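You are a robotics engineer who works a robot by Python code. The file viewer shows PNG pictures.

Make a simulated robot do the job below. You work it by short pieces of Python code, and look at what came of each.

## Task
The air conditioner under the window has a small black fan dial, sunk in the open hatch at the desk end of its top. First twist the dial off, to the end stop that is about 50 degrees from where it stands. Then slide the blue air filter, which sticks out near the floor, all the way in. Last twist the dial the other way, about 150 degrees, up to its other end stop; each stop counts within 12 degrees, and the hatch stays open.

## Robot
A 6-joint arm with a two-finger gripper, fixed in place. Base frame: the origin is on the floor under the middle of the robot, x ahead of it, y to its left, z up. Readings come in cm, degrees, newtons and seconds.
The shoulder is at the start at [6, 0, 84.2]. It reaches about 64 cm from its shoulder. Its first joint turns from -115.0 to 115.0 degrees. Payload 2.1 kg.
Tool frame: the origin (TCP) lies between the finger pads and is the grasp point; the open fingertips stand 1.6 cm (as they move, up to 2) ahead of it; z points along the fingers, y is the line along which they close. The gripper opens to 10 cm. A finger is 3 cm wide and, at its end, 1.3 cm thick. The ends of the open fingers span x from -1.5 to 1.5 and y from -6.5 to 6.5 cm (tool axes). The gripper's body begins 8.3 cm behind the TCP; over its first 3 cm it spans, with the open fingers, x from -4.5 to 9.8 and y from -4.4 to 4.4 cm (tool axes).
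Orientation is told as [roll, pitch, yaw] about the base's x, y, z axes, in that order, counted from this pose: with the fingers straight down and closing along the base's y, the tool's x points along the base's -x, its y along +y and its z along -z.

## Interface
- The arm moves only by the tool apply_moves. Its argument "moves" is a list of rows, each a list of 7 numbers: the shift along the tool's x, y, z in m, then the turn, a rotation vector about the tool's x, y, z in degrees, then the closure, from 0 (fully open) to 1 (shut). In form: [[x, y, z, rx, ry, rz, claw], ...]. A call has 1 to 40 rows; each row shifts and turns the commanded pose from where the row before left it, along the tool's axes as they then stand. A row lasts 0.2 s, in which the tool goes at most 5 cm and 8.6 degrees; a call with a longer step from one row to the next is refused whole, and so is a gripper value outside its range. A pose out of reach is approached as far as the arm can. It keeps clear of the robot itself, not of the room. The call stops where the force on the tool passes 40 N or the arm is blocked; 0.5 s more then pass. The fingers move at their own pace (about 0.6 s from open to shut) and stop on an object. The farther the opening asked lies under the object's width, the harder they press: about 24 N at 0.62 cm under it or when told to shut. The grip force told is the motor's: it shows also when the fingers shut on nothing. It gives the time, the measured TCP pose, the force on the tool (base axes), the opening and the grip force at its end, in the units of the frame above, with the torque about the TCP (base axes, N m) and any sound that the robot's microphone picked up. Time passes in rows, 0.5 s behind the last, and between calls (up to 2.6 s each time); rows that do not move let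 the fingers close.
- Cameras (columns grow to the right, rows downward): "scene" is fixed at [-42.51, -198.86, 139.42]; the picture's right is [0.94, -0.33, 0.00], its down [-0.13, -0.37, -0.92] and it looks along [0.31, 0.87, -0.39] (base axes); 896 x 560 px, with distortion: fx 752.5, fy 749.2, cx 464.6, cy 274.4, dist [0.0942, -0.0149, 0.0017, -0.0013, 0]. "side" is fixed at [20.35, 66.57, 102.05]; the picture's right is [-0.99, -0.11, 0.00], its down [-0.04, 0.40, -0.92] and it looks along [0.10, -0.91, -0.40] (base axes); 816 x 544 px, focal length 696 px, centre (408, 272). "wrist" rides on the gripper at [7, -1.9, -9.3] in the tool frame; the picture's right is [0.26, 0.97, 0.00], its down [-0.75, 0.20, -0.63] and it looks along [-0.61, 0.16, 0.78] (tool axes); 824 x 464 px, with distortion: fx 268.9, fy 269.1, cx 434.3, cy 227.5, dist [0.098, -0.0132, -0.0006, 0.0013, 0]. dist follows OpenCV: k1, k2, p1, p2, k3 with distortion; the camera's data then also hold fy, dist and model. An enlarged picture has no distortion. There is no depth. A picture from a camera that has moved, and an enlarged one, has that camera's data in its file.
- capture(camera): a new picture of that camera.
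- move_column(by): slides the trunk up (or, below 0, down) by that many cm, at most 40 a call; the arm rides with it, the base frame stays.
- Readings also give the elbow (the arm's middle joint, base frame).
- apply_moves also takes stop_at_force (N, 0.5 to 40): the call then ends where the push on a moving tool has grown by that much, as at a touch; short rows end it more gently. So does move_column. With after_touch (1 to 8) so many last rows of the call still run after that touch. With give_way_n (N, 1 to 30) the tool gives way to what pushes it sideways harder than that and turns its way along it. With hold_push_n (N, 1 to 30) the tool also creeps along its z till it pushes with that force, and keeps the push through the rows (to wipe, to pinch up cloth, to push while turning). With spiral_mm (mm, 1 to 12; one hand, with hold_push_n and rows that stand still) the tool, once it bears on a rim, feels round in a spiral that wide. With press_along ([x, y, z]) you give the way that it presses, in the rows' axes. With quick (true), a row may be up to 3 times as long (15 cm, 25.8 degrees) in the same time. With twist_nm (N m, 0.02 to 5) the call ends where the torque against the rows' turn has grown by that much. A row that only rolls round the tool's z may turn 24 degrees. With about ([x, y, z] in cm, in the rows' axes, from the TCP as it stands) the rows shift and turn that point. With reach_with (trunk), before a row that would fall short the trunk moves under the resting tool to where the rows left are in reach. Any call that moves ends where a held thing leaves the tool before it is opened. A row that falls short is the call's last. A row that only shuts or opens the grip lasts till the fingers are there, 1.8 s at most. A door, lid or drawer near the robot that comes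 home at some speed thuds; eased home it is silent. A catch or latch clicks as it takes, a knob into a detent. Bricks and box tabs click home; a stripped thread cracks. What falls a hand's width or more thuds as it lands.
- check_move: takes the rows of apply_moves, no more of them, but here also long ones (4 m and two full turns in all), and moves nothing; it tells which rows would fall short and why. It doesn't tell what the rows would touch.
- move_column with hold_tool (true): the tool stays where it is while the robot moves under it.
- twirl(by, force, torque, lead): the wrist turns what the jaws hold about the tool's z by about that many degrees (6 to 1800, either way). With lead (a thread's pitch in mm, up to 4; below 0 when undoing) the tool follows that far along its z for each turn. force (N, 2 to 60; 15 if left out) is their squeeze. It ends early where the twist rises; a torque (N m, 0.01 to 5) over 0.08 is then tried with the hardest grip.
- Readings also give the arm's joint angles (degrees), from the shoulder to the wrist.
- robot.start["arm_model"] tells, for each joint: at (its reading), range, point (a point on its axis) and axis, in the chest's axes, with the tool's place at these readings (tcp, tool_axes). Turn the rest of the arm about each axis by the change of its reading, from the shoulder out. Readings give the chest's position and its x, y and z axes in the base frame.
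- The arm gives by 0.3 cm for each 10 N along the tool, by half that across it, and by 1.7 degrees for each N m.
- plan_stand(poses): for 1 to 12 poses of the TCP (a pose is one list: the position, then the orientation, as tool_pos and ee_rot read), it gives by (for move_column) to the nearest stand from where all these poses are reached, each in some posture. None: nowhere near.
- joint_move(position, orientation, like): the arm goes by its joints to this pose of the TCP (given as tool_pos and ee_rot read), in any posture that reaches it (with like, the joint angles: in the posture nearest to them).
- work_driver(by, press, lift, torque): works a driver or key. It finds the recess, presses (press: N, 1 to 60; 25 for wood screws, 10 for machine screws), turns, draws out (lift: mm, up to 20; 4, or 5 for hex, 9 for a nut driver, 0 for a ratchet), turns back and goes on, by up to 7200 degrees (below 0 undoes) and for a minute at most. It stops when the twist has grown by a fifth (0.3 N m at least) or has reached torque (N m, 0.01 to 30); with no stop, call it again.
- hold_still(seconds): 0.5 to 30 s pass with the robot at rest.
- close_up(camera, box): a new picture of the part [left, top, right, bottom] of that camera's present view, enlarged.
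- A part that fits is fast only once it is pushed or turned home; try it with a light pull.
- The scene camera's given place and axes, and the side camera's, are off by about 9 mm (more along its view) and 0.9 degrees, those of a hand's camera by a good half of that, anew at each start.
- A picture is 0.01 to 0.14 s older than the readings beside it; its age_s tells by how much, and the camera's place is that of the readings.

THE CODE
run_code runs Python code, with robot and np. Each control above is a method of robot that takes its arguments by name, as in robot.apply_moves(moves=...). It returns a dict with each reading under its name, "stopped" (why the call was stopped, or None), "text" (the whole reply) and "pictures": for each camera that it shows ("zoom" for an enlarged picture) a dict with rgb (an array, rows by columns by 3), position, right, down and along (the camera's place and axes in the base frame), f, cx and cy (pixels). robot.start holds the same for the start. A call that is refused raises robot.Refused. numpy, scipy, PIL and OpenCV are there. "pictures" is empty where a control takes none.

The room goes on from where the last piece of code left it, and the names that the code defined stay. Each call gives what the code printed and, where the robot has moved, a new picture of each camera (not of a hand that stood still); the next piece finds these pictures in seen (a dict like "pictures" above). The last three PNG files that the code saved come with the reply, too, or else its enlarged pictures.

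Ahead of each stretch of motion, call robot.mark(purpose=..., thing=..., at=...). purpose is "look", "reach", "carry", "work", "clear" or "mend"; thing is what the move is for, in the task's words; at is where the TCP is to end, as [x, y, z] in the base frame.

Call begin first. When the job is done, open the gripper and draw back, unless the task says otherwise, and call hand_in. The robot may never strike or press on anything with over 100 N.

Request:
begin()

```text
The code runs in /workdir/runs/start0.
time: 0.0
tool_pos: [24.44, -25.32, 89.27]
ee_rot: [0.1, 0.0, 0.0]
force: [-0.2, -0.6, -0.8]
torque: [0.04, -0.02, 0.01]
gripper_width: 9.98
grasp_force: 0.1
joint angles: [53.9, 29.1, 0.0, 42.1, 0.0, 108.9, -53.9]
elbow: [13.74, -10.69, 101.86]
trunk travel left (down, up): [-47.7, 51.3]
chest position: [-0.02, 0.08, 84.1]
chest axes: [[1.0, 0.0, 0.0], [0.0, 1.0, 0.0], [0.0, 0.0, 1.0]]
at 0 s; pictures: scene, wrist, side
```

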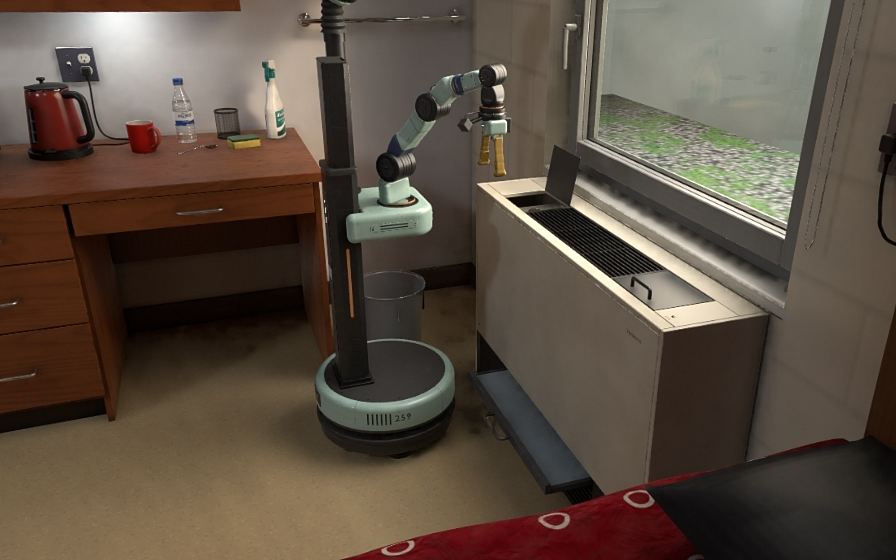

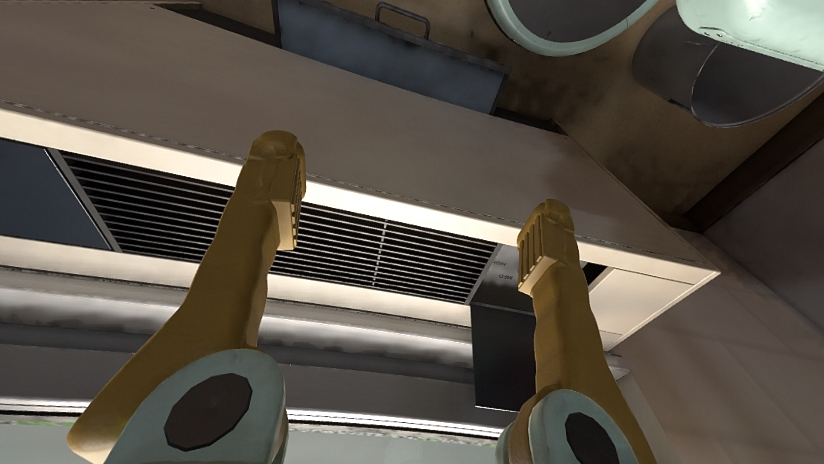

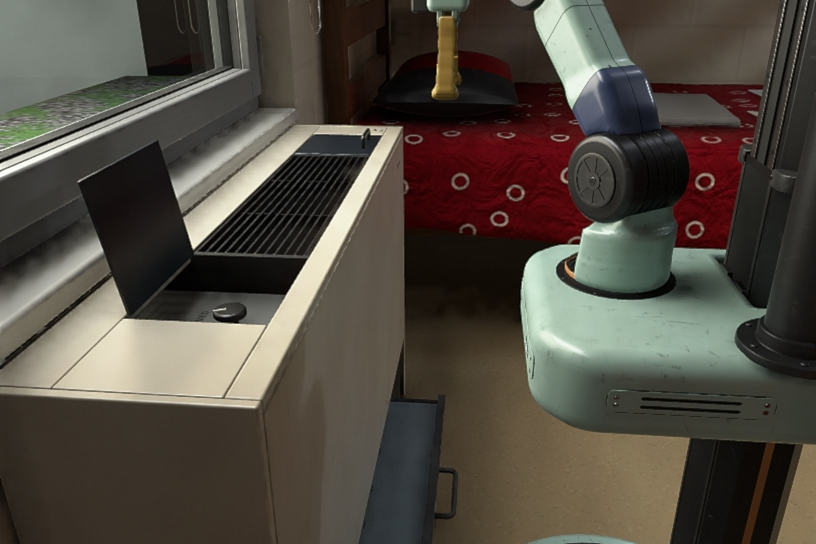

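```python
import json
print({k:v for k,v in robot.start.items() if k not in('pictures',)})
for k,p in robot.start['pictures'].items():
    print(k,{a:b for a,b in p.items() if a!='rgb'})
r1=robot.close_up(camera='side',box=[150,255,300,355])
r2=robot.close_up(camera='scene',box=[470,135,630,235])
r3=robot.close_up(camera='wrist',box=[440,200,660,330])
for r in (r1,r2,r3): print(r['text'], {a:b for a,b in r['pictures']['zoom'].items() if a!='rgb'}, r['pictures']['zoom']['rgb'].shape)
```

```text
{'stopped': None, 'text': 'time: 0.0\ntool_pos: [24.44, -25.32, 89.27]\nee_rot: [0.1, 0.0, 0.0]\nforce: [-0.2, -0.6, -0.8]\ntorque: [0.04, -0.02, 0.01]\ngripper_width: 9.98\ngrasp_force: 0.1\njoint angles: [53.9, 29.1, 0.0, 42.1, 0.0, 108.9, -53.9]\nelbow: [13.74, -10.69, 101.86]\ntrunk travel left (down, up): [-47.7, 51.3]\nchest position: [-0.02, 0.08, 84.1]\nchest axes: [[1.0, 0.0, 0.0], [0.0, 1.0, 0.0], [0.0, 0.0, 1.0]]', 'time': 0.0, 'tool_pos': [24.44, -25.32, 89.27], 'ee_rot': [0.1, 0.0, 0.0], 'force': [-0.2, -0.6, -0.8], 'torque': [0.04, -0.02, 0.01], 'gripper_width': 9.98, 'grasp_force': 0.1, 'joint angles': [53.9, 29.1, 0.0, 42.1, 0.0, 108.9, -53.9], 'elbow': [13.74, -10.69, 101.86], 'trunk travel left (down, up)': [-47.7, 51.3], 'chest position': [-0.02, 0.08, 84.1], 'chest axes': [[1.0, 0.0, 0.0], [0.0, 1.0, 0.0], [0.0, 0.0, 1.0]], 'arm_model': {'at': [53.87, 29.07, 0.0, 42.08, -0.01, 108.86, -53.87], 'range': [[-112.0, 112.0], [-18.0, 155.0], [0.0, 0.0], [2.0, 147.0], [-164.0, 164.0], [-115.0, 115.0], [-172.0, 172.0]], 'point': [[6.0, 0.0, -10.0], [6.0, 0.0, 0.0], [7.88, -2.57, 5.73], [13.8, -10.69, 17.64], [16.83, -14.84, 22.56], [24.48, -25.32, 26.99], [24.48, -25.32, 19.99]], 'axis': [[0.0, 0.0, -1.0], [0.8077, 0.5896, 0.0], [0.0, 0.0, 0.0], [0.8077, 0.5896, 0.0],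 [0.5579, -0.7644, 0.3232], [0.8077, 0.5896, -0.0001], [-0.0001, 0.0, -1.0]], 'slides': [False, False, False, False, False, False, False], 'tcp': [24.48, -25.32, 4.99], 'tool_axes': [[-1.0, 0.0001, 0.0001], [0.0001, 1.0, 0.0], [-0.0001, 0.0, -1.0]]}}
scene {'position': array([ -42.51, -198.86,  139.42]), 'right': array([ 0.9431, -0.3326,  0.    ]), 'down': array([-0.1309, -0.3711, -0.9193]), 'along': array([ 0.3058,  0.867 , -0.3935]), 'f': 752.5, 'cx': 464.6, 'cy': 274.4, 'fy': 749.2, 'dist': array([ 0.0942, -0.0149,  0.0017, -0.0013,  0.    ]), 'model': 'radial', 'age_s': 0.118}
wrist {'position': array([ 17.56, -27.17,  98.49]), 'right': array([-0.2584,  0.966 , -0.0024]), 'down': array([0.7503, 0.2023, 0.6295]), 'along': array([ 0.6085,  0.1608, -0.777 ]), 'f': 268.9, 'cx': 434.3, 'cy': 227.5, 'fy': 269.1, 'dist': array([ 0.098 , -0.0132, -0.0006,  0.0013,  0.    ]), 'model': 'radial', 'age_s': 0.105}
side {'position': array([ 20.35,  66.57, 102.05]), 'right': array([-0.9937, -0.1124,  0.    ]), 'down': array([-0.0448,  0.3965, -0.917 ]), 'along': array([ 0.1031, -0.9111, -0.399 ]), 'f': 695.5, 'cx': 408.0, 'cy': 272.0, 'age_s': 0.099}
5.44 times; it has an f, cx and cy of its own {'position': array([ 20.35,  66.57, 102.05]), 'right': array([-0.9937, -0.1124,  0.    ]), 'down': array([-0.0448,  0.3965, -0.917 ]), 'along': array([ 0.1031, -0.9111, -0.399 ]), 'f': 3783.6, 'cx': 1403.5, 'cy': 92.5, 'age_s': 0.099} (544, 816, 3)
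5.62 times; it has an f, cx and cy of its own {'position': array([ -42.51, -198.86,  139.42]), 'right': array([ 0.9431, -0.3326,  0.    ]), 'down': array([-0.1309, -0.3711, -0.9193]), 'along': array([ 0.3058,  0.867 , -0.3935]), 'f': 4230.4, 'cx': -30.4, 'cy': 785.1, 'age_s': 0.118} (563, 896, 3)
3.58 times; it has an f, cx and cy of its own {'position': array([ 17.56, -27.17,  98.49]), 'right': array([-0.2584,  0.966 , -0.0024]), 'down': array([0.7503, 0.2023, 0.6295]), 'along': array([ 0.6085,  0.1608, -0.777 ]), 'f': 962.1, 'cx': 21.1, 'cy': 98.2, 'age_s': 0.105} (460, 824, 3)
at 0 s; pictures: 002_zoom.png, 003_zoom.png, 004_zoom.png
```

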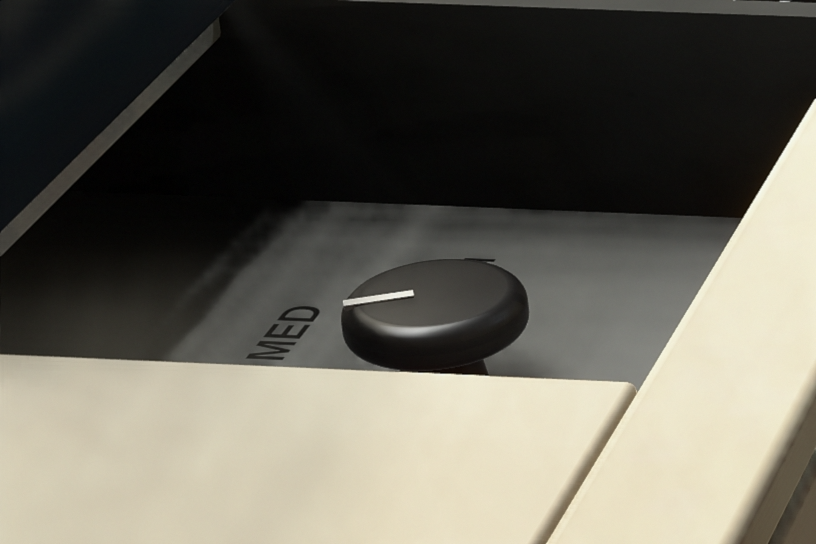

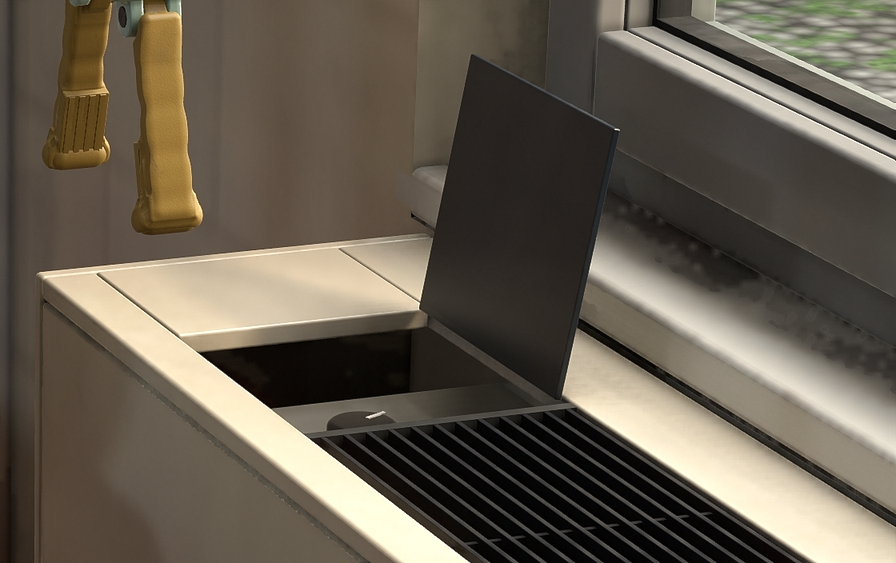

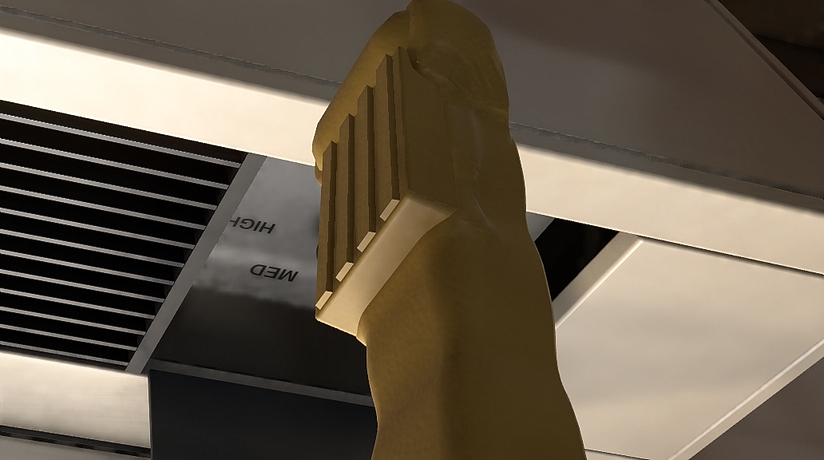

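```python
import cv2
from scipy.spatial.transform import Rotation as Rot
from PIL import Image
np.set_printoptions(precision=2,suppress=True,linewidth=150)
def ray(p,u,v):
    fx=p['f']; fy=p.get('fy',fx)
    if 'dist' in p and p['dist'] is not None:
        K=np.array([[fx,0,p['cx']],[0,fy,p['cy']],[0,0,1.]])
        x,y=cv2.undistortPointsIter(np.array([[[u,v]]],float),K,np.array(p['dist'],float),None,None,(3,100,1e-9))[0,0]
    else:
        x=(u-p['cx'])/fx; y=(v-p['cy'])/fy
    d=x*np.array(p['right'])+y*np.array(p['down'])+np.array(p['along'])
    return np.array(p['position'],float),d/np.linalg.norm(d)
def tri(*obs):
    A=np.zeros((3,3));b=np.zeros(3);rs=[]
    for p,u,v in obs:
        o,d=ray(p,u,v);M=np.eye(3)-np.outer(d,d);A+=M;b+=M@o;rs.append((o,M))
    X=np.linalg.solve(A,b)
    return X,[round(float(np.linalg.norm(M@(X-o))),2) for o,M in rs]
def onplane(p,u,v,ax,val):
    o,d=ray(p,u,v);return o+d*(val-o[ax])/d[ax]
def proj(p,X):
    d=np.array(X,float)-p['position'];x=d@p['right']/(d@p['along']);y=d@p['down']/(d@p['along'])
    if 'dist' in p:
        k1,k2,p1,p2,k3=p['dist'];r2=x*x+y*y;s=1+k1*r2+k2*r2*r2
        x,y=x*s+2*p1*x*y+p2*(r2+2*x*x),y*s+p1*(r2+2*y*y)+2*p2*x*y
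    return np.array([p['f']*x+p['cx'],p.get('fy',p['f'])*y+p['cy']])
zs=r1['pictures']['zoom'];zc=r2['pictures']['zoom'];zw=r3['pictures']['zoom']
S0=robot.start['pictures']
print('pointer in',tri((zs,413,293),(zc,366,417)))
print('pointer out',tri((zs,343,302),(zc,385,413)))
print('lid top +y',tri((S0['side'],79,181),(zc,472,55)))
print('lid top -y',tri((S0['side'],158,141),(zc,619,130),(S0['wrist'],476,406)))
print('lid bottom +y',tri((S0['side'],128,317),(zc,421,309)))
print('lid bottom -y',tri((S0['side'],193,255),(zc,562,399),(zw,149,371)))
print('hatch corner near +y',tri((zs,636,386),(zc,181,337),(zw,642,237)))
print('AC corner near +y',tri((S0['side'],262,402),(zc,39,273),(S0['wrist'],720,272)))
print('AC corner near -y',tri((S0['side'],402,127),(S0['scene'],663,331)))
r4=robot.close_up(camera='side',box=[330,380,500,544])
r5=robot.close_up(camera='scene',box=[440,350,640,520])
r6=robot.close_up(camera='wrist',box=[250,0,580,150])
```

```text
pointer in (array([49.27, -1.11, 67.46]), [0.81, 0.81])
pointer out (array([50.61, -0.67, 67.39]), [0.81, 0.81])
lid top +y (array([58.74,  6.86, 84.48]), [0.84, 0.84])
lid top -y (array([ 58.74, -10.21,  84.21]), [0.63, 1.06, 0.43])
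lid bottom +y (array([56.27,  7.14, 70.33]), [0.88, 0.88])
lid bottom -y (array([ 56.21, -10.18,  69.95]), [0.56, 1.25, 0.71])
hatch corner near +y (array([41.46,  7.23, 69.95]), [0.49, 1.32, 0.84])
AC corner near +y (array([37.94, 20.5 , 70.28]), [0.65, 1.41, 0.77])
AC corner near -y (array([ 38.95, -86.08,  70.09]), [0.01, 0.01])
at 0 s; pictures: 005_zoom.png, 006_zoom.png, 007_zoom.png
```

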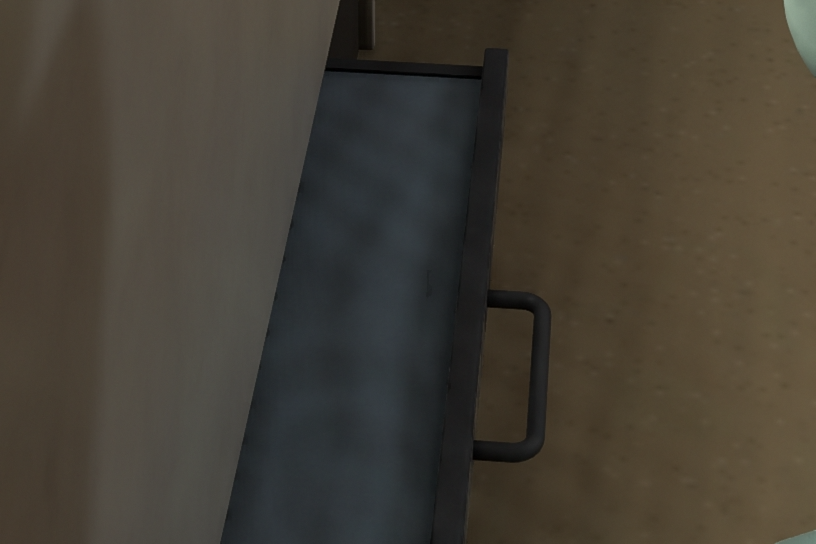

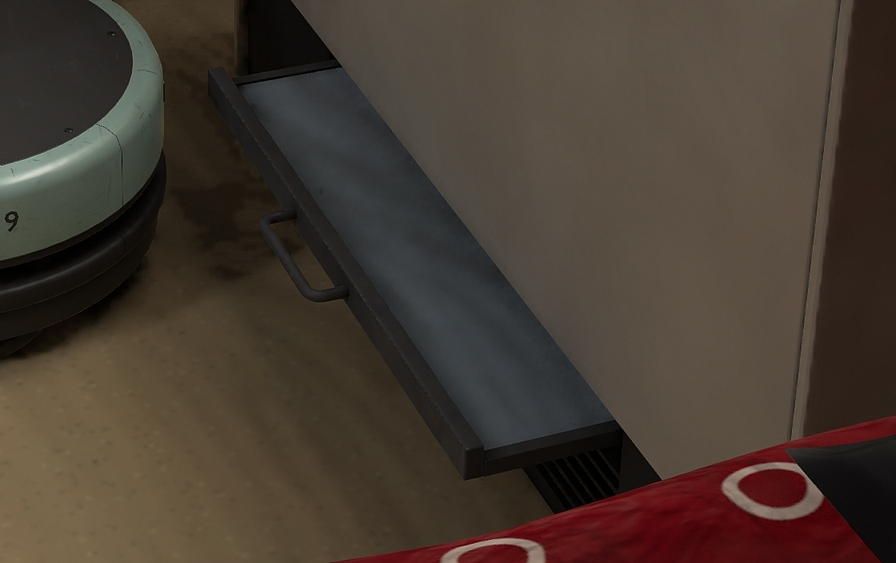

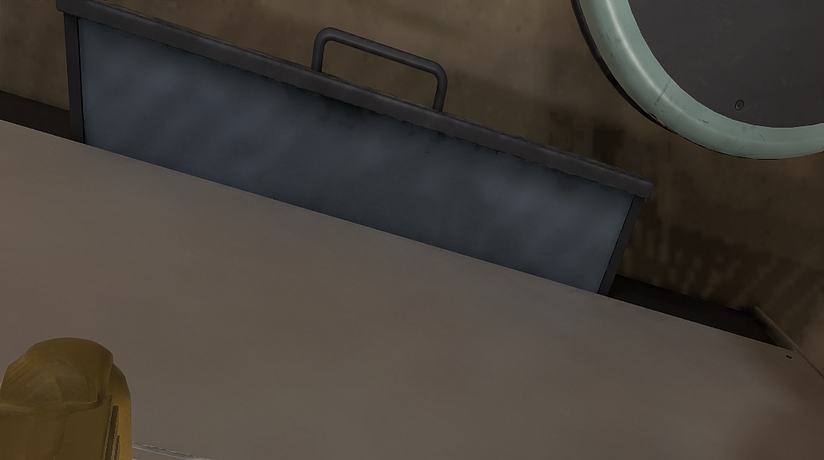

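```python
fs=r4['pictures']['zoom'];fc=r5['pictures']['zoom'];fw=r6['pictures']['zoom']
print('handle root -y',tri((fs,488,298),(fc,346,292),(fw,317,70)))
print('handle root +y',tri((fs,474,450),(fc,295,215),(fw,438,110)))
print('handle corner -y',tri((fs,540,304),(fc,311,295),(fw,324,35)))
print('handle corner +y',tri((fs,532,450),(fc,266,221),(fw,440,70)))
print('bar top front -y',tri((fs,507,49),(fc,466,450)))
print('bar top back -y',tri((fs,485,48),(fc,484,447)))
print('bar top front +y',tri((fw,655,184),(fc,208,70)))
print('bar top back +y',tri((fw,649,198),(fc,224,67)))
for pose in ([49,-1,67,0,0,0],[49,-1,67,0,0,90],[49,-1,67,0,0,-90],[49,-1,80,0,0,0],[22,-33,14,0,0,0],[30,-33,14,0,-30,0],[34,-33,14,0,-45,0],[34,-33,14,0,-60,0]):
    print(pose,robot.plan_stand(poses=[pose])['text'])
robot.close_up(camera='scene',box=[330,40,550,200])
robot.close_up(camera='side',box=[380,0,580,130])
robot.close_up(camera='scene',box=[290,150,620,500])
```

```text
handle root -y (array([ 26.1 , -39.16,  15.75]), [0.5, 0.84, 1.05])
handle root +y (array([ 26.15, -27.19,  15.69]), [0.45, 0.96, 0.99])
handle corner -y (array([ 23.18, -38.82,  15.92]), [0.5, 0.78, 0.96])
handle corner +y (array([ 23.15, -27.62,  15.86]), [0.63, 1.14, 1.18])
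bar top front -y (array([ 26.95, -61.9 ,  17.06]), [0.16, 0.16])
bar top back -y (array([ 28.4 , -61.96,  16.99]), [0.16, 0.16])
bar top front +y (array([26.06, -5.03, 18.46]), [0.81, 0.81])
bar top back +y (array([27.49, -5.15, 18.55]), [0.93, 0.93])
[49, -1, 67, 0, 0, 0] by: None
[49, -1, 67, 0, 0, 90] by: None
[49, -1, 67, 0, 0, -90] by: None
[49, -1, 80, 0, 0, 0] by: None
[22, -33, 14, 0, 0, 0] by: -40.0
[30, -33, 14, 0, -30, 0] by: -40.0
[34, -33, 14, 0, -45, 0] by: -40.0
[34, -33, 14, 0, -60, 0] by: -40.0
at 0 s; pictures: scene, wrist, side, 016_zoom.png, 017_zoom.png, 018_zoom.png
```

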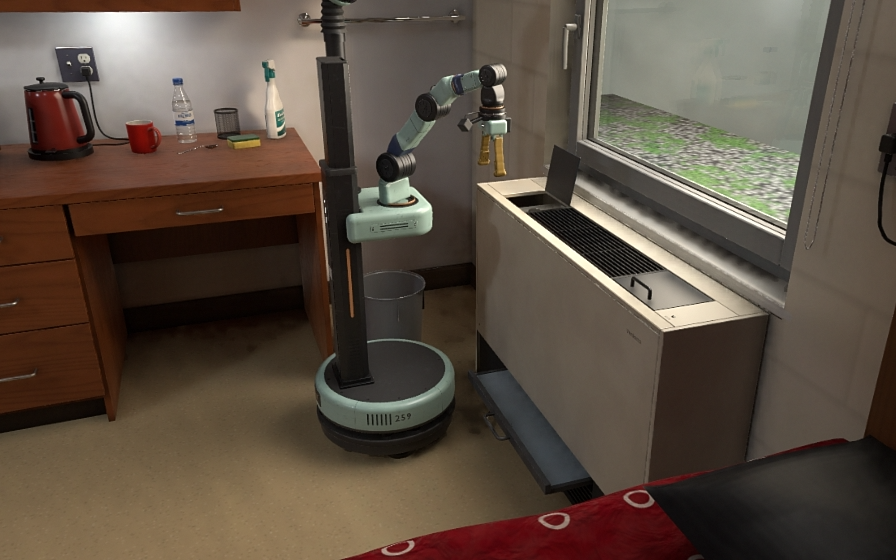

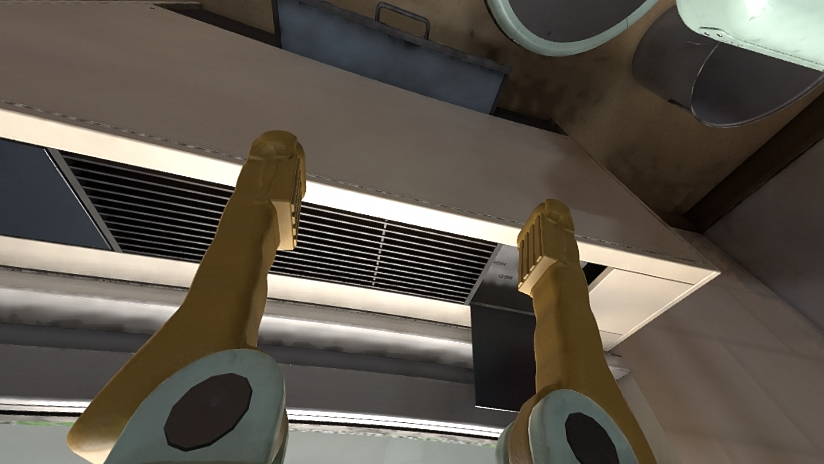

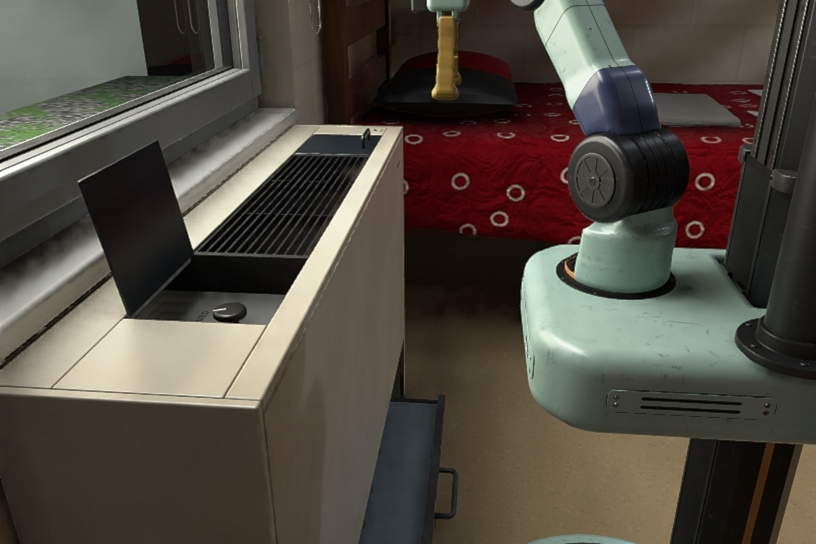

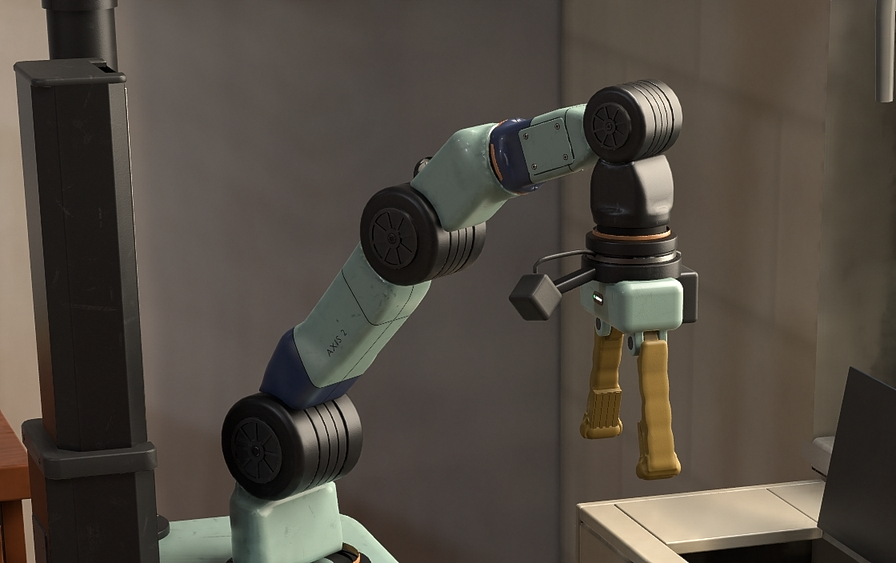

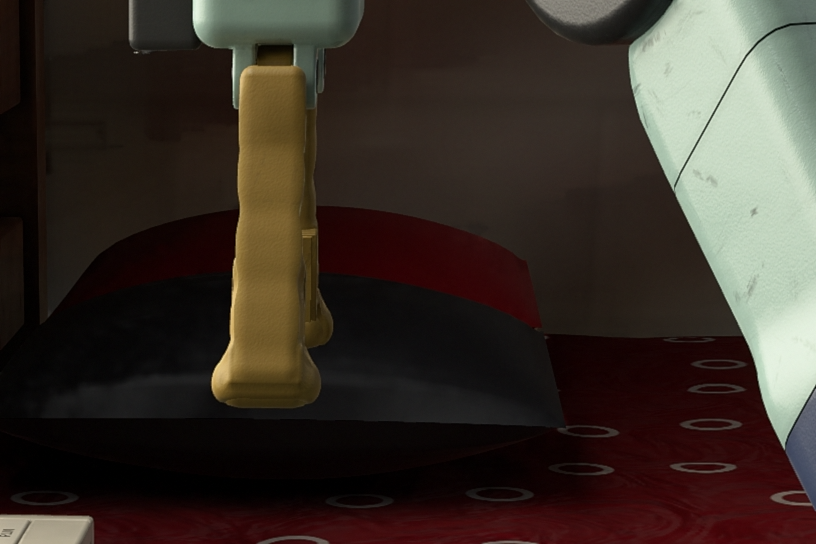

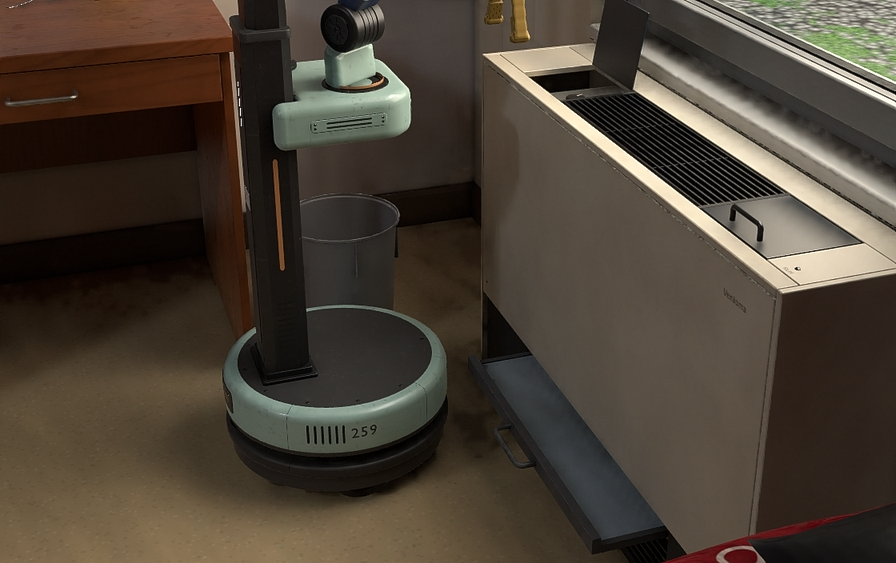

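```python
AM=robot.start['arm_model']
R0=np.diag([-1.,1,-1])
def Rof(rpy): return Rot.from_euler('xyz',rpy,degrees=True).as_matrix()@R0
def rpyof(R): return Rot.from_matrix(R@R0.T).as_euler('xyz',degrees=True)
def fk(q,chest,pts=False):
    R=np.eye(3);t=np.zeros(3);P=[]
    for i in range(7):
        a=np.array(AM['axis'][i],float);p=np.array(AM['point'][i],float)
        P.append(R@p+t+chest)
        if np.linalg.norm(a)<.5: continue
        Ri=Rot.from_rotvec(a/np.linalg.norm(a)*np.radians(q[i]-AM['at'][i])).as_matrix()
        t=R@(p-Ri@p)+t;R=R@Ri
    pos=R@np.array(AM['tcp'])+t+chest; Rt=R@np.array(AM['tool_axes']).T
    return (pos,Rt,P) if pts else (pos,Rt)
from scipy.optimize import least_squares
IDX=[0,1,3,4,5,6]
LO=np.array([AM['range'][i][0] for i in IDX]);HI=np.array([AM['range'][i][1] for i in IDX]);LO[2]=16.3
def ik(pos,R,cz,q0):
    def f(x):
        q=np.zeros(7);q[IDX]=x;p,Rt=fk(q,np.array([0,0,cz]))
        return np.r_[p-pos,20*Rot.from_matrix(Rt@R.T).as_rotvec()]
    s=least_squares(f,np.clip(np.array(q0,float)[IDX],LO+.5,HI-.5),bounds=(LO,HI))
    q=np.zeros(7);q[IDX]=s.x;return q,np.linalg.norm(s.fun)
q0=robot.start['joint angles']
for pose in ([48.8,-1.3,67.5,0,-3,0],[48.8,-1.3,67.5,0,-5,0],[48,-1.3,74,0,-5,0],[47,-1.3,76,0,-5,0]):
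    print(pose,ik(np.array(pose[:3]),Rof(pose[3:]),84.2,q0),robot.plan_stand(poses=[pose])['text'])
ac=robot.close_up(camera='scene',box=[330,40,550,200])['pictures']['zoom']
as_=robot.close_up(camera='side',box=[380,0,580,130])['pictures']['zoom']
T=np.array(robot.start['tool_pos'])
for s in (1,-1):
    X=T+[0,s*5.75,-1.6]
    print(s,proj(ac,X),proj(as_,X),proj(S0['wrist'],X))
w1=robot.close_up(camera='wrist',box=[200,110,380,270])['pictures']['zoom']
w2=robot.close_up(camera='wrist',box=[460,170,640,330])['pictures']['zoom']
s3=robot.close_up(camera='side',box=[60,120,360,350])['pictures']['zoom']
```

```text
[48.8, -1.3, 67.5, 0, -3, 0] (array([ 1.78, 67.07,  0.  , 32.74,  0.09, 77.2 , -1.81]), np.float64(3.348145467509438e-13)) by: None
[48.8, -1.3, 67.5, 0, -5, 0] (array([ 1.82, 61.78,  0.  , 43.64,  0.16, 69.59, -1.87]), np.float64(4.3100829899841936e-13)) by: None
[48, -1.3, 74, 0, -5, 0] (array([ 1.85, 56.2 ,  0.  , 36.48,  0.16, 82.33, -1.87]), np.float64(1.7971327204773577e-13)) by: 10.0
[47, -1.3, 76, 0, -5, 0] (array([ 1.9 , 50.9 ,  0.  , 41.18,  0.16, 82.93, -1.92]), np.float64(3.784252105593112e-12)) by: 10.0
1 [581.67 450.51] [302.55 400.68] [544.98 225.26]
-1 [638.85 491.35] [320.36 342.76] [307.5  171.36]
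at 0 s; pictures: scene, wrist, side, 026_zoom.png, 027_zoom.png, 028_zoom.png
```

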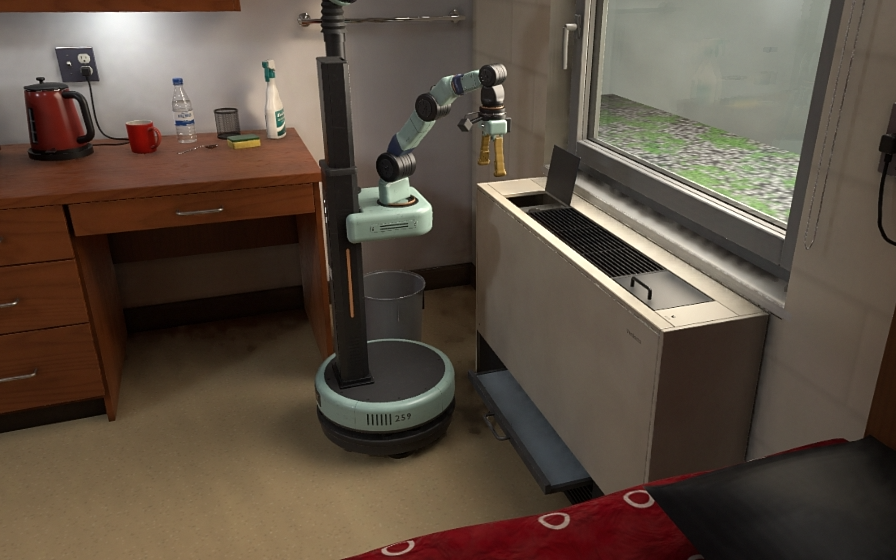

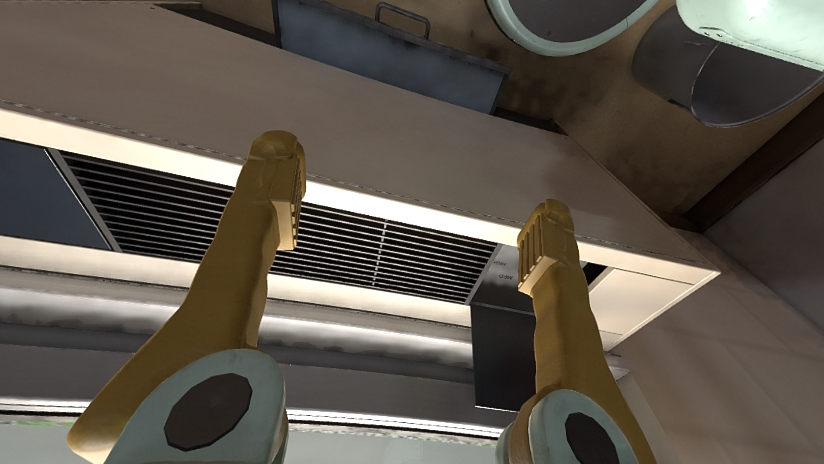

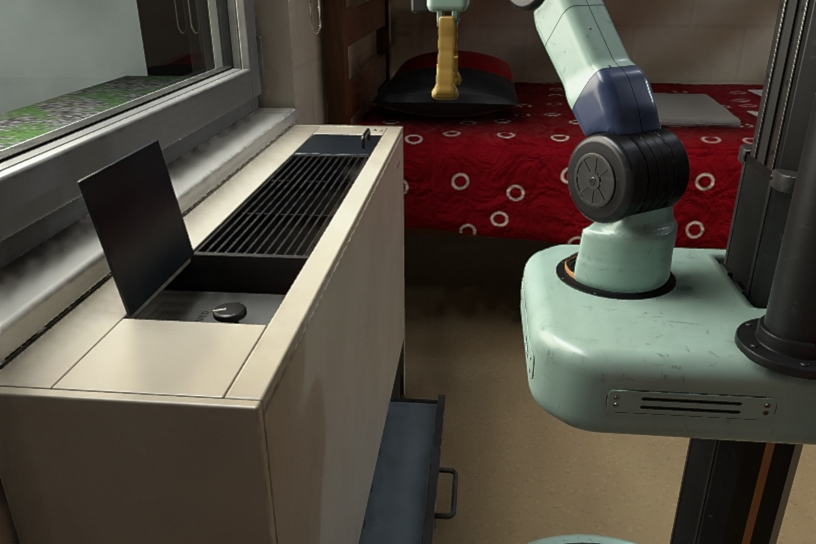

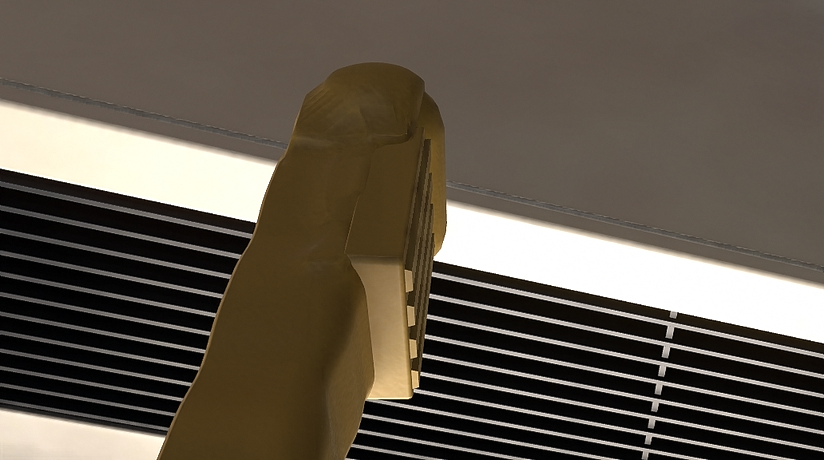

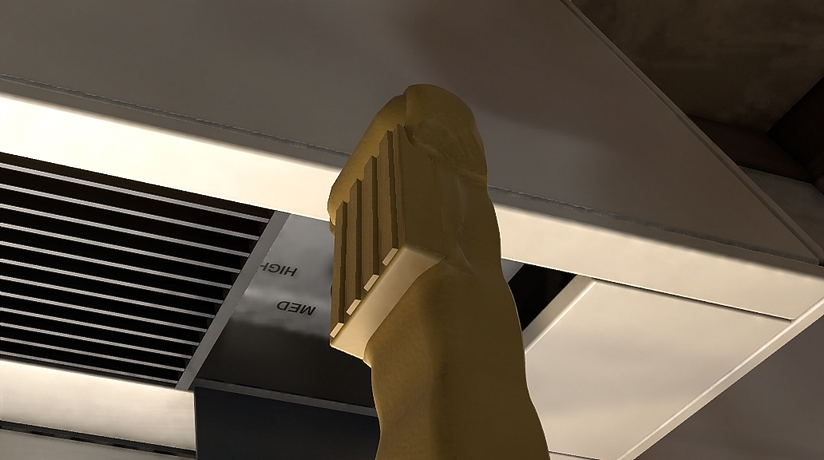

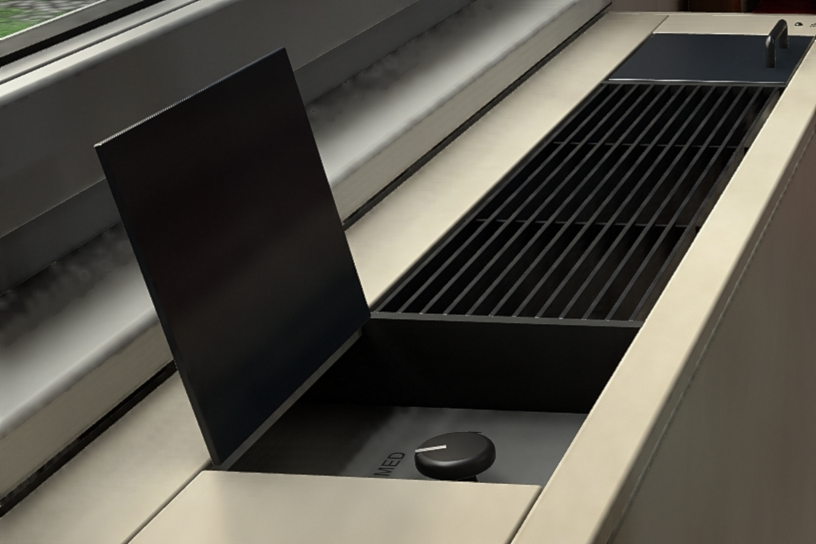

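```python
def adj(p,d):
    B=np.array([p['right'],p['down'],p['along']]).T
    B2=B@Rot.from_rotvec(np.radians(d[3:6])).as_matrix()
    q={k:v for k,v in p.items()}
    q['position']=np.array(p['position'])+B@d[:3];q['right'],q['down'],q['along']=B2.T
    return q
SC,SD,WR=0,1,2
OBS={
'pin':[(SD,zs,413,293),(SC,zc,366,417)],
'pout':[(SD,zs,343,302),(SC,zc,385,413)],
'lidT+':[(SD,s3,98,146),(SC,zc,472,55)],
'lidT-':[(SD,s3,285,48),(SC,zc,617,130),(WR,S0['wrist'],476,406)],
'lidB+':[(SD,s3,219,465),(SC,zc,420,309)],
'lidB-':[(SD,s3,370,316),(SC,zc,558,398),(WR,zw,149,371)],
'hatchN+':[(SD,zs,636,386),(SC,zc,181,337),(WR,zw,642,237)],
'AC+':[(SD,S0['side'],262,402),(SC,zc,39,273),(WR,S0['wrist'],720,272)],
'AC-':[(SD,S0['side'],402,127),(SC,S0['scene'],663,331)],
'hr-':[(SD,fs,488,298),(SC,fc,346,292),(WR,fw,317,70)],
'hr+':[(SD,fs,474,450),(SC,fc,295,215),(WR,fw,438,110)],
'hc-':[(SD,fs,540,304),(SC,fc,311,295),(WR,fw,324,35)],
'hc+':[(SD,fs,532,450),(SC,fc,266,221),(WR,fw,440,70)],
'bf-':[(SD,fs,507,49),(SC,fc,466,450)],
'bb-':[(SD,fs,485,48),(SC,fc,484,447)],
'bf+':[(WR,fw,655,184),(SC,fc,208,70)],
'bb+':[(WR,fw,649,198),(SC,fc,224,67)],
}
KNOWN=[(SD,as_,266,402,T+[0,5.75,-1.6]),(SD,as_,284,343,T+[0,-5.75,-1.6]),(SC,ac,602,435,T+[0,5.75,-1.6]),(SC,ac,659,476,T+[0,-5.75,-1.6])]
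SAMEZ=[('AC+','AC-'),('bf-','bf+'),('bb-','bb+'),('lidT+','lidT-')]
def ba():
    names=list(OBS)
    X0=np.array([tri(*[(p,u,v) for c,p,u,v in OBS[n]])[0] for n in names])
    def f(x):
        D=x[:18].reshape(3,6);X=x[18:].reshape(-1,3);r=[]
        r+=list(D[0]/[.6,.6,1,.55,.55,.55])+list(D[1]/[.6,.6,1,.55,.55,.55])+list(D[2]/[.3,.3,.5,.3,.3,.3])
        for n,P in zip(names,X):
            for c,p,u,v in OBS[n]:
                s=p['f']/[752,696,269][c]*0.5
                r+=list((proj(adj(p,D[c]),P)-[u,v])/s)
        for c,p,u,v,P in KNOWN:
            s=p['f']/[752,696,269][c]*0.6
            r+=list((proj(adj(p,D[c]),P)-[u,v])/s)
        for a,b in SAMEZ: r.append((X[names.index(a),2]-X[names.index(b),2])/.15)
        return np.array(r)
    s=least_squares(f,np.r_[np.zeros(18),X0.ravel()],loss='soft_l1')
    return s.x[:18].reshape(3,6),dict(zip(names,s.x[18:].reshape(-1,3))),s
D,PT,s=ba()
print(D,np.sqrt(np.mean(s.fun**2)),np.abs(s.fun).max())
for n in PT: print(n,PT[n])
z=PT['pin'][2]-.05
a=adj(zs,D[SD])
print('centre',onplane(a,435,292,2,z),'L',onplane(a,342,325,2,z-.6),'R',onplane(a,529,305,2,z-.6))
```

```text
[[-0.04  0.   -0.21 -0.33 -0.4  -0.04]
 [ 0.09 -0.32  0.09 -0.14  0.57  0.47]
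 [ 0.29 -0.    0.3   0.03 -0.01 -0.16]] 0.39793902781198276 1.5916026812901551
pin [47.92 -1.56 67.01]
pout [49.26 -1.11 66.96]
lidT+ [57.26  6.8  84.04]
lidT- [ 57.24 -10.42  84.03]
lidB+ [54.73  6.68 69.94]
lidB- [ 54.78 -10.43  69.93]
hatchN+ [40.47  6.89 69.68]
AC+ [37.02 20.12 69.89]
AC- [ 37.15 -86.95  69.86]
hr- [ 25.28 -39.32  15.06]
hr+ [ 25.33 -27.32  14.99]
hc- [ 22.35 -38.97  15.18]
hc+ [ 22.3  -27.75  14.96]
bf- [ 25.44 -62.52  16.5 ]
bb- [ 26.89 -62.58  16.46]
bf+ [25.5  -4.11 16.46]
bb+ [26.93 -4.16 16.46]
centre [47.53 -1.75 66.96] L [49.42 -1.24 66.36] R [45.82 -2.5  66.36]
at 0 s; pictures: none, as the robot has not moved
```

```python
print('floor',onplane(a,500,209,1,-10.3), 'rim -y',onplane(adj(s3,D[SD]),640,326,2,69.7))
b=adj(fc,D[SC]);sc=adj(S0['scene'],D[SC])
print('panel lower edge',onplane(b,343,67,0,37.05),onplane(b,620,427,0,37.05),onplane(sc,477,331,0,37.05),'bar bottom',onplane(b,466,479,0,25.45))
state=dict(robot.start)
def cur(): return np.array(state['tool_pos'],float),Rof(state['ee_rot'])
def rows_from(poses,p=None,R=None):
    if p is None: p,R=cur()
    out=[]
    for P,Q,c in poses:
        out.append([*map(float,R.T@(P-p)/100),*map(float,Rot.from_matrix(R.T@Q).as_rotvec(degrees=True)),float(c)])
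        p,R=P,Q
    return out
def bez(C,s):
    C=[np.array(c,float) for c in C]
    while len(C)>1: C=[(1-s)*a+s*b for a,b in zip(C,C[1:])]
    return C[0]
def ease(t): return t*t*(3-2*t)
def ramp(s,a,b): return float(np.clip((s-a)/(b-a),0,1))
def path(ctrl,R1,c0,c1,n,rot=(0,1),cl=(0,1),p=None,R=None):
    if p is None: p,R=cur()
    rv=Rot.from_matrix(R.T@R1).as_rotvec();out=[]
    for i in range(1,n+1):
        s=ease(i/n)
        out.append((bez([p]+list(ctrl),s),R@Rot.from_rotvec(rv*ramp(s,*rot)).as_matrix(),c0+(c1-c0)*ramp(s,*cl)))
    return out
def go(rows,**k):
    global state
    r=robot.apply_moves(moves=rows,**k);state=r;print(r['text']);return r
def mx(rows):
    r=np.array(rows);return np.linalg.norm(r[:,:3],axis=1).max()*100,np.linalg.norm(r[:,3:6],axis=1).max()
P1=path([[36,-12,86],[44,-2,80],[46.6,-1.75,73.5]],Rof([0,-3,0]),0,.35,16)
P2=path([[47.4,-1.75,70],[47.55,-1.75,66.8]],Rof([0,0,0]),.35,.35,8,p=P1[-1][0],R=P1[-1][1])
P3=path([[47.55,-1.75,66.8]],Rof([0,0,55]),.35,.35,10,p=P2[-1][0],R=P2[-1][1])
rows=rows_from(P1+P2+P3);print(mx(rows))
print(robot.check_move(moves=rows)['text'])
q=q0
for P,Q,c in P1+P2:
    q,e=ik(P,Q,84.2,q);print(P,q,round(e,2))
```

```text
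floor [ 49.16 -10.3   64.75] rim -y [ 40.49 -10.86  69.7 ]
panel lower edge [37.05 -9.46 17.45] [ 37.05 -64.74  17.27] [37.05 19.36 16.83] bar bottom [ 25.45 -62.73  13.99]
(np.float64(3.860498059010508), np.float64(8.139999999999995))
every row is in reach
[ 24.83 -24.87  89.16] [ 52.93  28.31   0.    43.48   0.09 108.27 -52.91] 0.0
[ 25.91 -23.62  88.83] [ 49.98  26.02   0.    48.35   0.16 105.62 -49.94] 0.0
[ 27.55 -21.72  88.3 ] [ 45.42  23.65   0.    53.86   0.26 102.36 -45.36] 0.0
[ 29.59 -19.34  87.55] [ 39.61  22.04   0.    58.65   0.36  99.01 -39.56] 0.0
[ 31.89 -16.67  86.58] [ 33.09  21.71   0.    61.98   0.44  95.77 -33.05] 0.0
[ 34.29 -13.88  85.42] [ 26.47  22.88   0.    63.54   0.48  92.77 -26.44] 0.0
[ 36.66 -11.15  84.08] [ 20.3   25.44   0.    63.33   0.47  90.11 -20.3 ] 0.0
[38.88 -8.63 82.6 ] [ 14.99  29.11   0.    61.57   0.43  87.89 -15.01] 0.0
[40.87 -6.46 81.03] [ 10.72  33.42   0.    58.73   0.37  86.11 -10.75] 0.0
[42.57 -4.71 79.45] [ 7.52 37.92  0.   55.36  0.3  84.7  -7.54] 0.0
[43.94 -3.42 77.91] [ 5.28 42.17  0.   52.03  0.23 83.52 -5.3 ] 0.0
[44.99 -2.56 76.5 ] [ 3.85 45.83  0.   49.24  0.18 82.42 -3.88] 0.0
[45.74 -2.06 75.29] [ 3.05 48.68  0.   47.28  0.15 81.33 -3.08] 0.0
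[46.24 -1.84 74.33] [ 2.68 50.67  0.   46.15  0.13 80.31 -2.71] 0.0
[46.51 -1.76 73.72] [ 2.56 51.83  0.   45.65  0.13 79.56 -2.58] 0.0
[46.6  -1.75 73.5 ] [ 2.54 52.22  0.   45.52  0.13 79.27 -2.56] 0.0
[46.67 -1.75 73.2 ] [ 2.53 52.83  0.   45.18  0.12 79.13 -2.55] 0.0
[46.83 -1.75 72.41] [ 2.51 54.44  0.   44.23  0.11 78.81 -2.53] 0.0
[47.04 -1.75 71.32] [ 2.49 56.73  0.   42.8   0.08 78.43 -2.51] 0.0
[47.24 -1.75 70.08] [ 2.46 59.37  0.   41.02  0.06 78.12 -2.48] 0.0
[47.39 -1.75 68.86] [ 2.44 62.02  0.   39.11  0.04 77.93 -2.45] 0.0
[47.49 -1.75 67.81] [ 2.42 64.35  0.   37.35  0.01 77.85 -2.43] 0.0
[47.54 -1.75 67.08] [ 2.41 66.    0.   36.04 -0.   77.84 -2.42] 0.0
[47.55 -1.75 66.8 ] [ 2.41 66.63  0.   35.53 -0.01 77.85 -2.41] 0.0
at 0 s; pictures: scene, wrist, side
```

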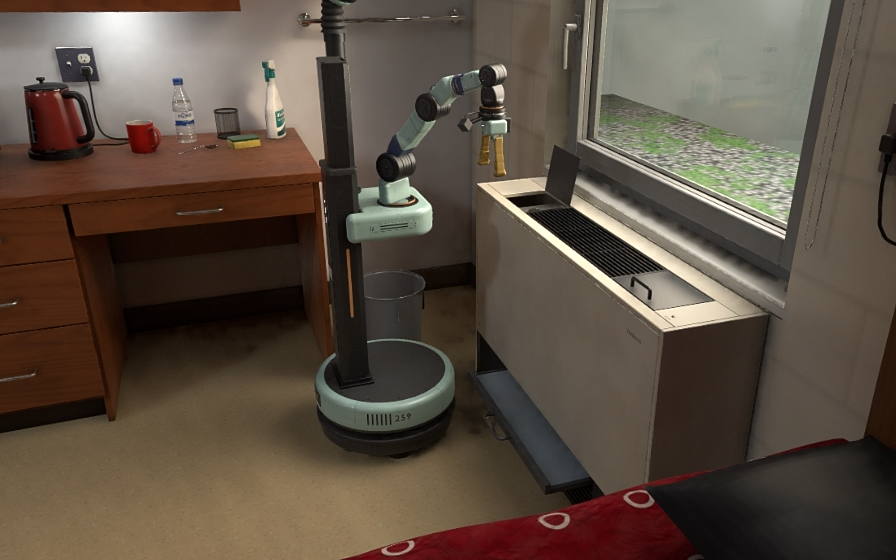

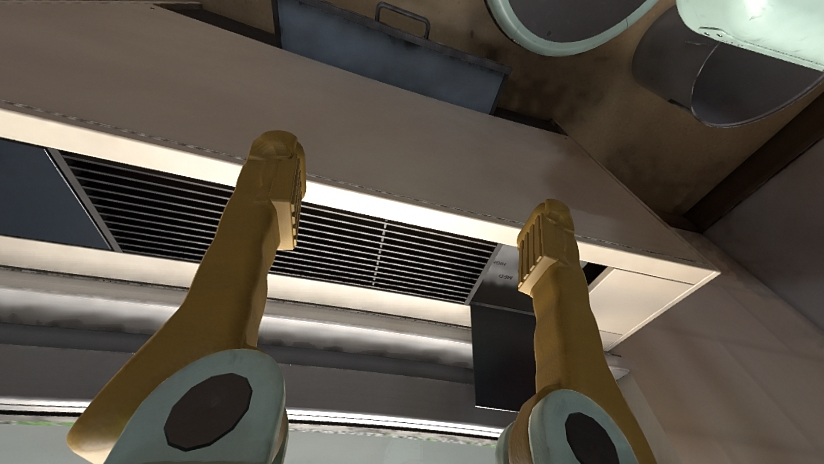

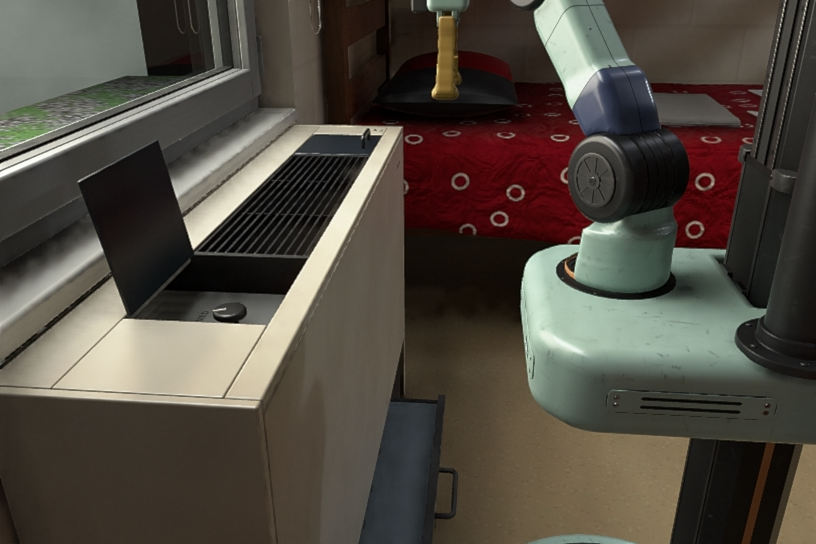

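```python
robot.mark(purpose='reach',thing='fan dial',at=[47.55,-1.75,67.1])
r=go(rows_from(P1))
A1=robot.capture(camera='wrist')['pictures']['wrist']
c=proj(adj(A1,D[WR]),[47.55,-1.75,67]);print(c)
a1=robot.close_up(camera='wrist',box=[int(c[0]-130),int(c[1]-75),int(c[0]+130),int(c[1]+75)])['pictures']['zoom']
a2=robot.close_up(camera='side',box=[150,225,310,335])['pictures']['zoom']
a3=robot.close_up(camera='scene',box=[460,135,620,235])['pictures']['zoom']
```

```text
time: 3.6
tool_pos: [46.72, -1.81, 73.36]
ee_rot: [0.0, -2.8, 0.0]
force: [0.2, -0.3, -0.3]
torque: [-0.01, 0.01, 0.05]
gripper_width: 6.62
grasp_force: 0.1
joint angles: [2.4, 53.2, 0.0, 43.8, 0.0, 80.1, -2.4]
elbow: [25.14, -0.98, 94.7]
joints allow a turn about the tool's z of: [170.0, -170.0]
trunk travel left (down, up): [-47.7, 51.3]
chest position: [-0.02, 0.09, 84.1]
chest axes: [[1.0, 0.0, 0.0], [0.0, 1.0, -0.0001], [0.0, 0.0001, 1.0]]
[429.34 164.68]
at 4 s; pictures: scene, wrist, side, 034_zoom.png, 035_zoom.png, 036_zoom.png
```

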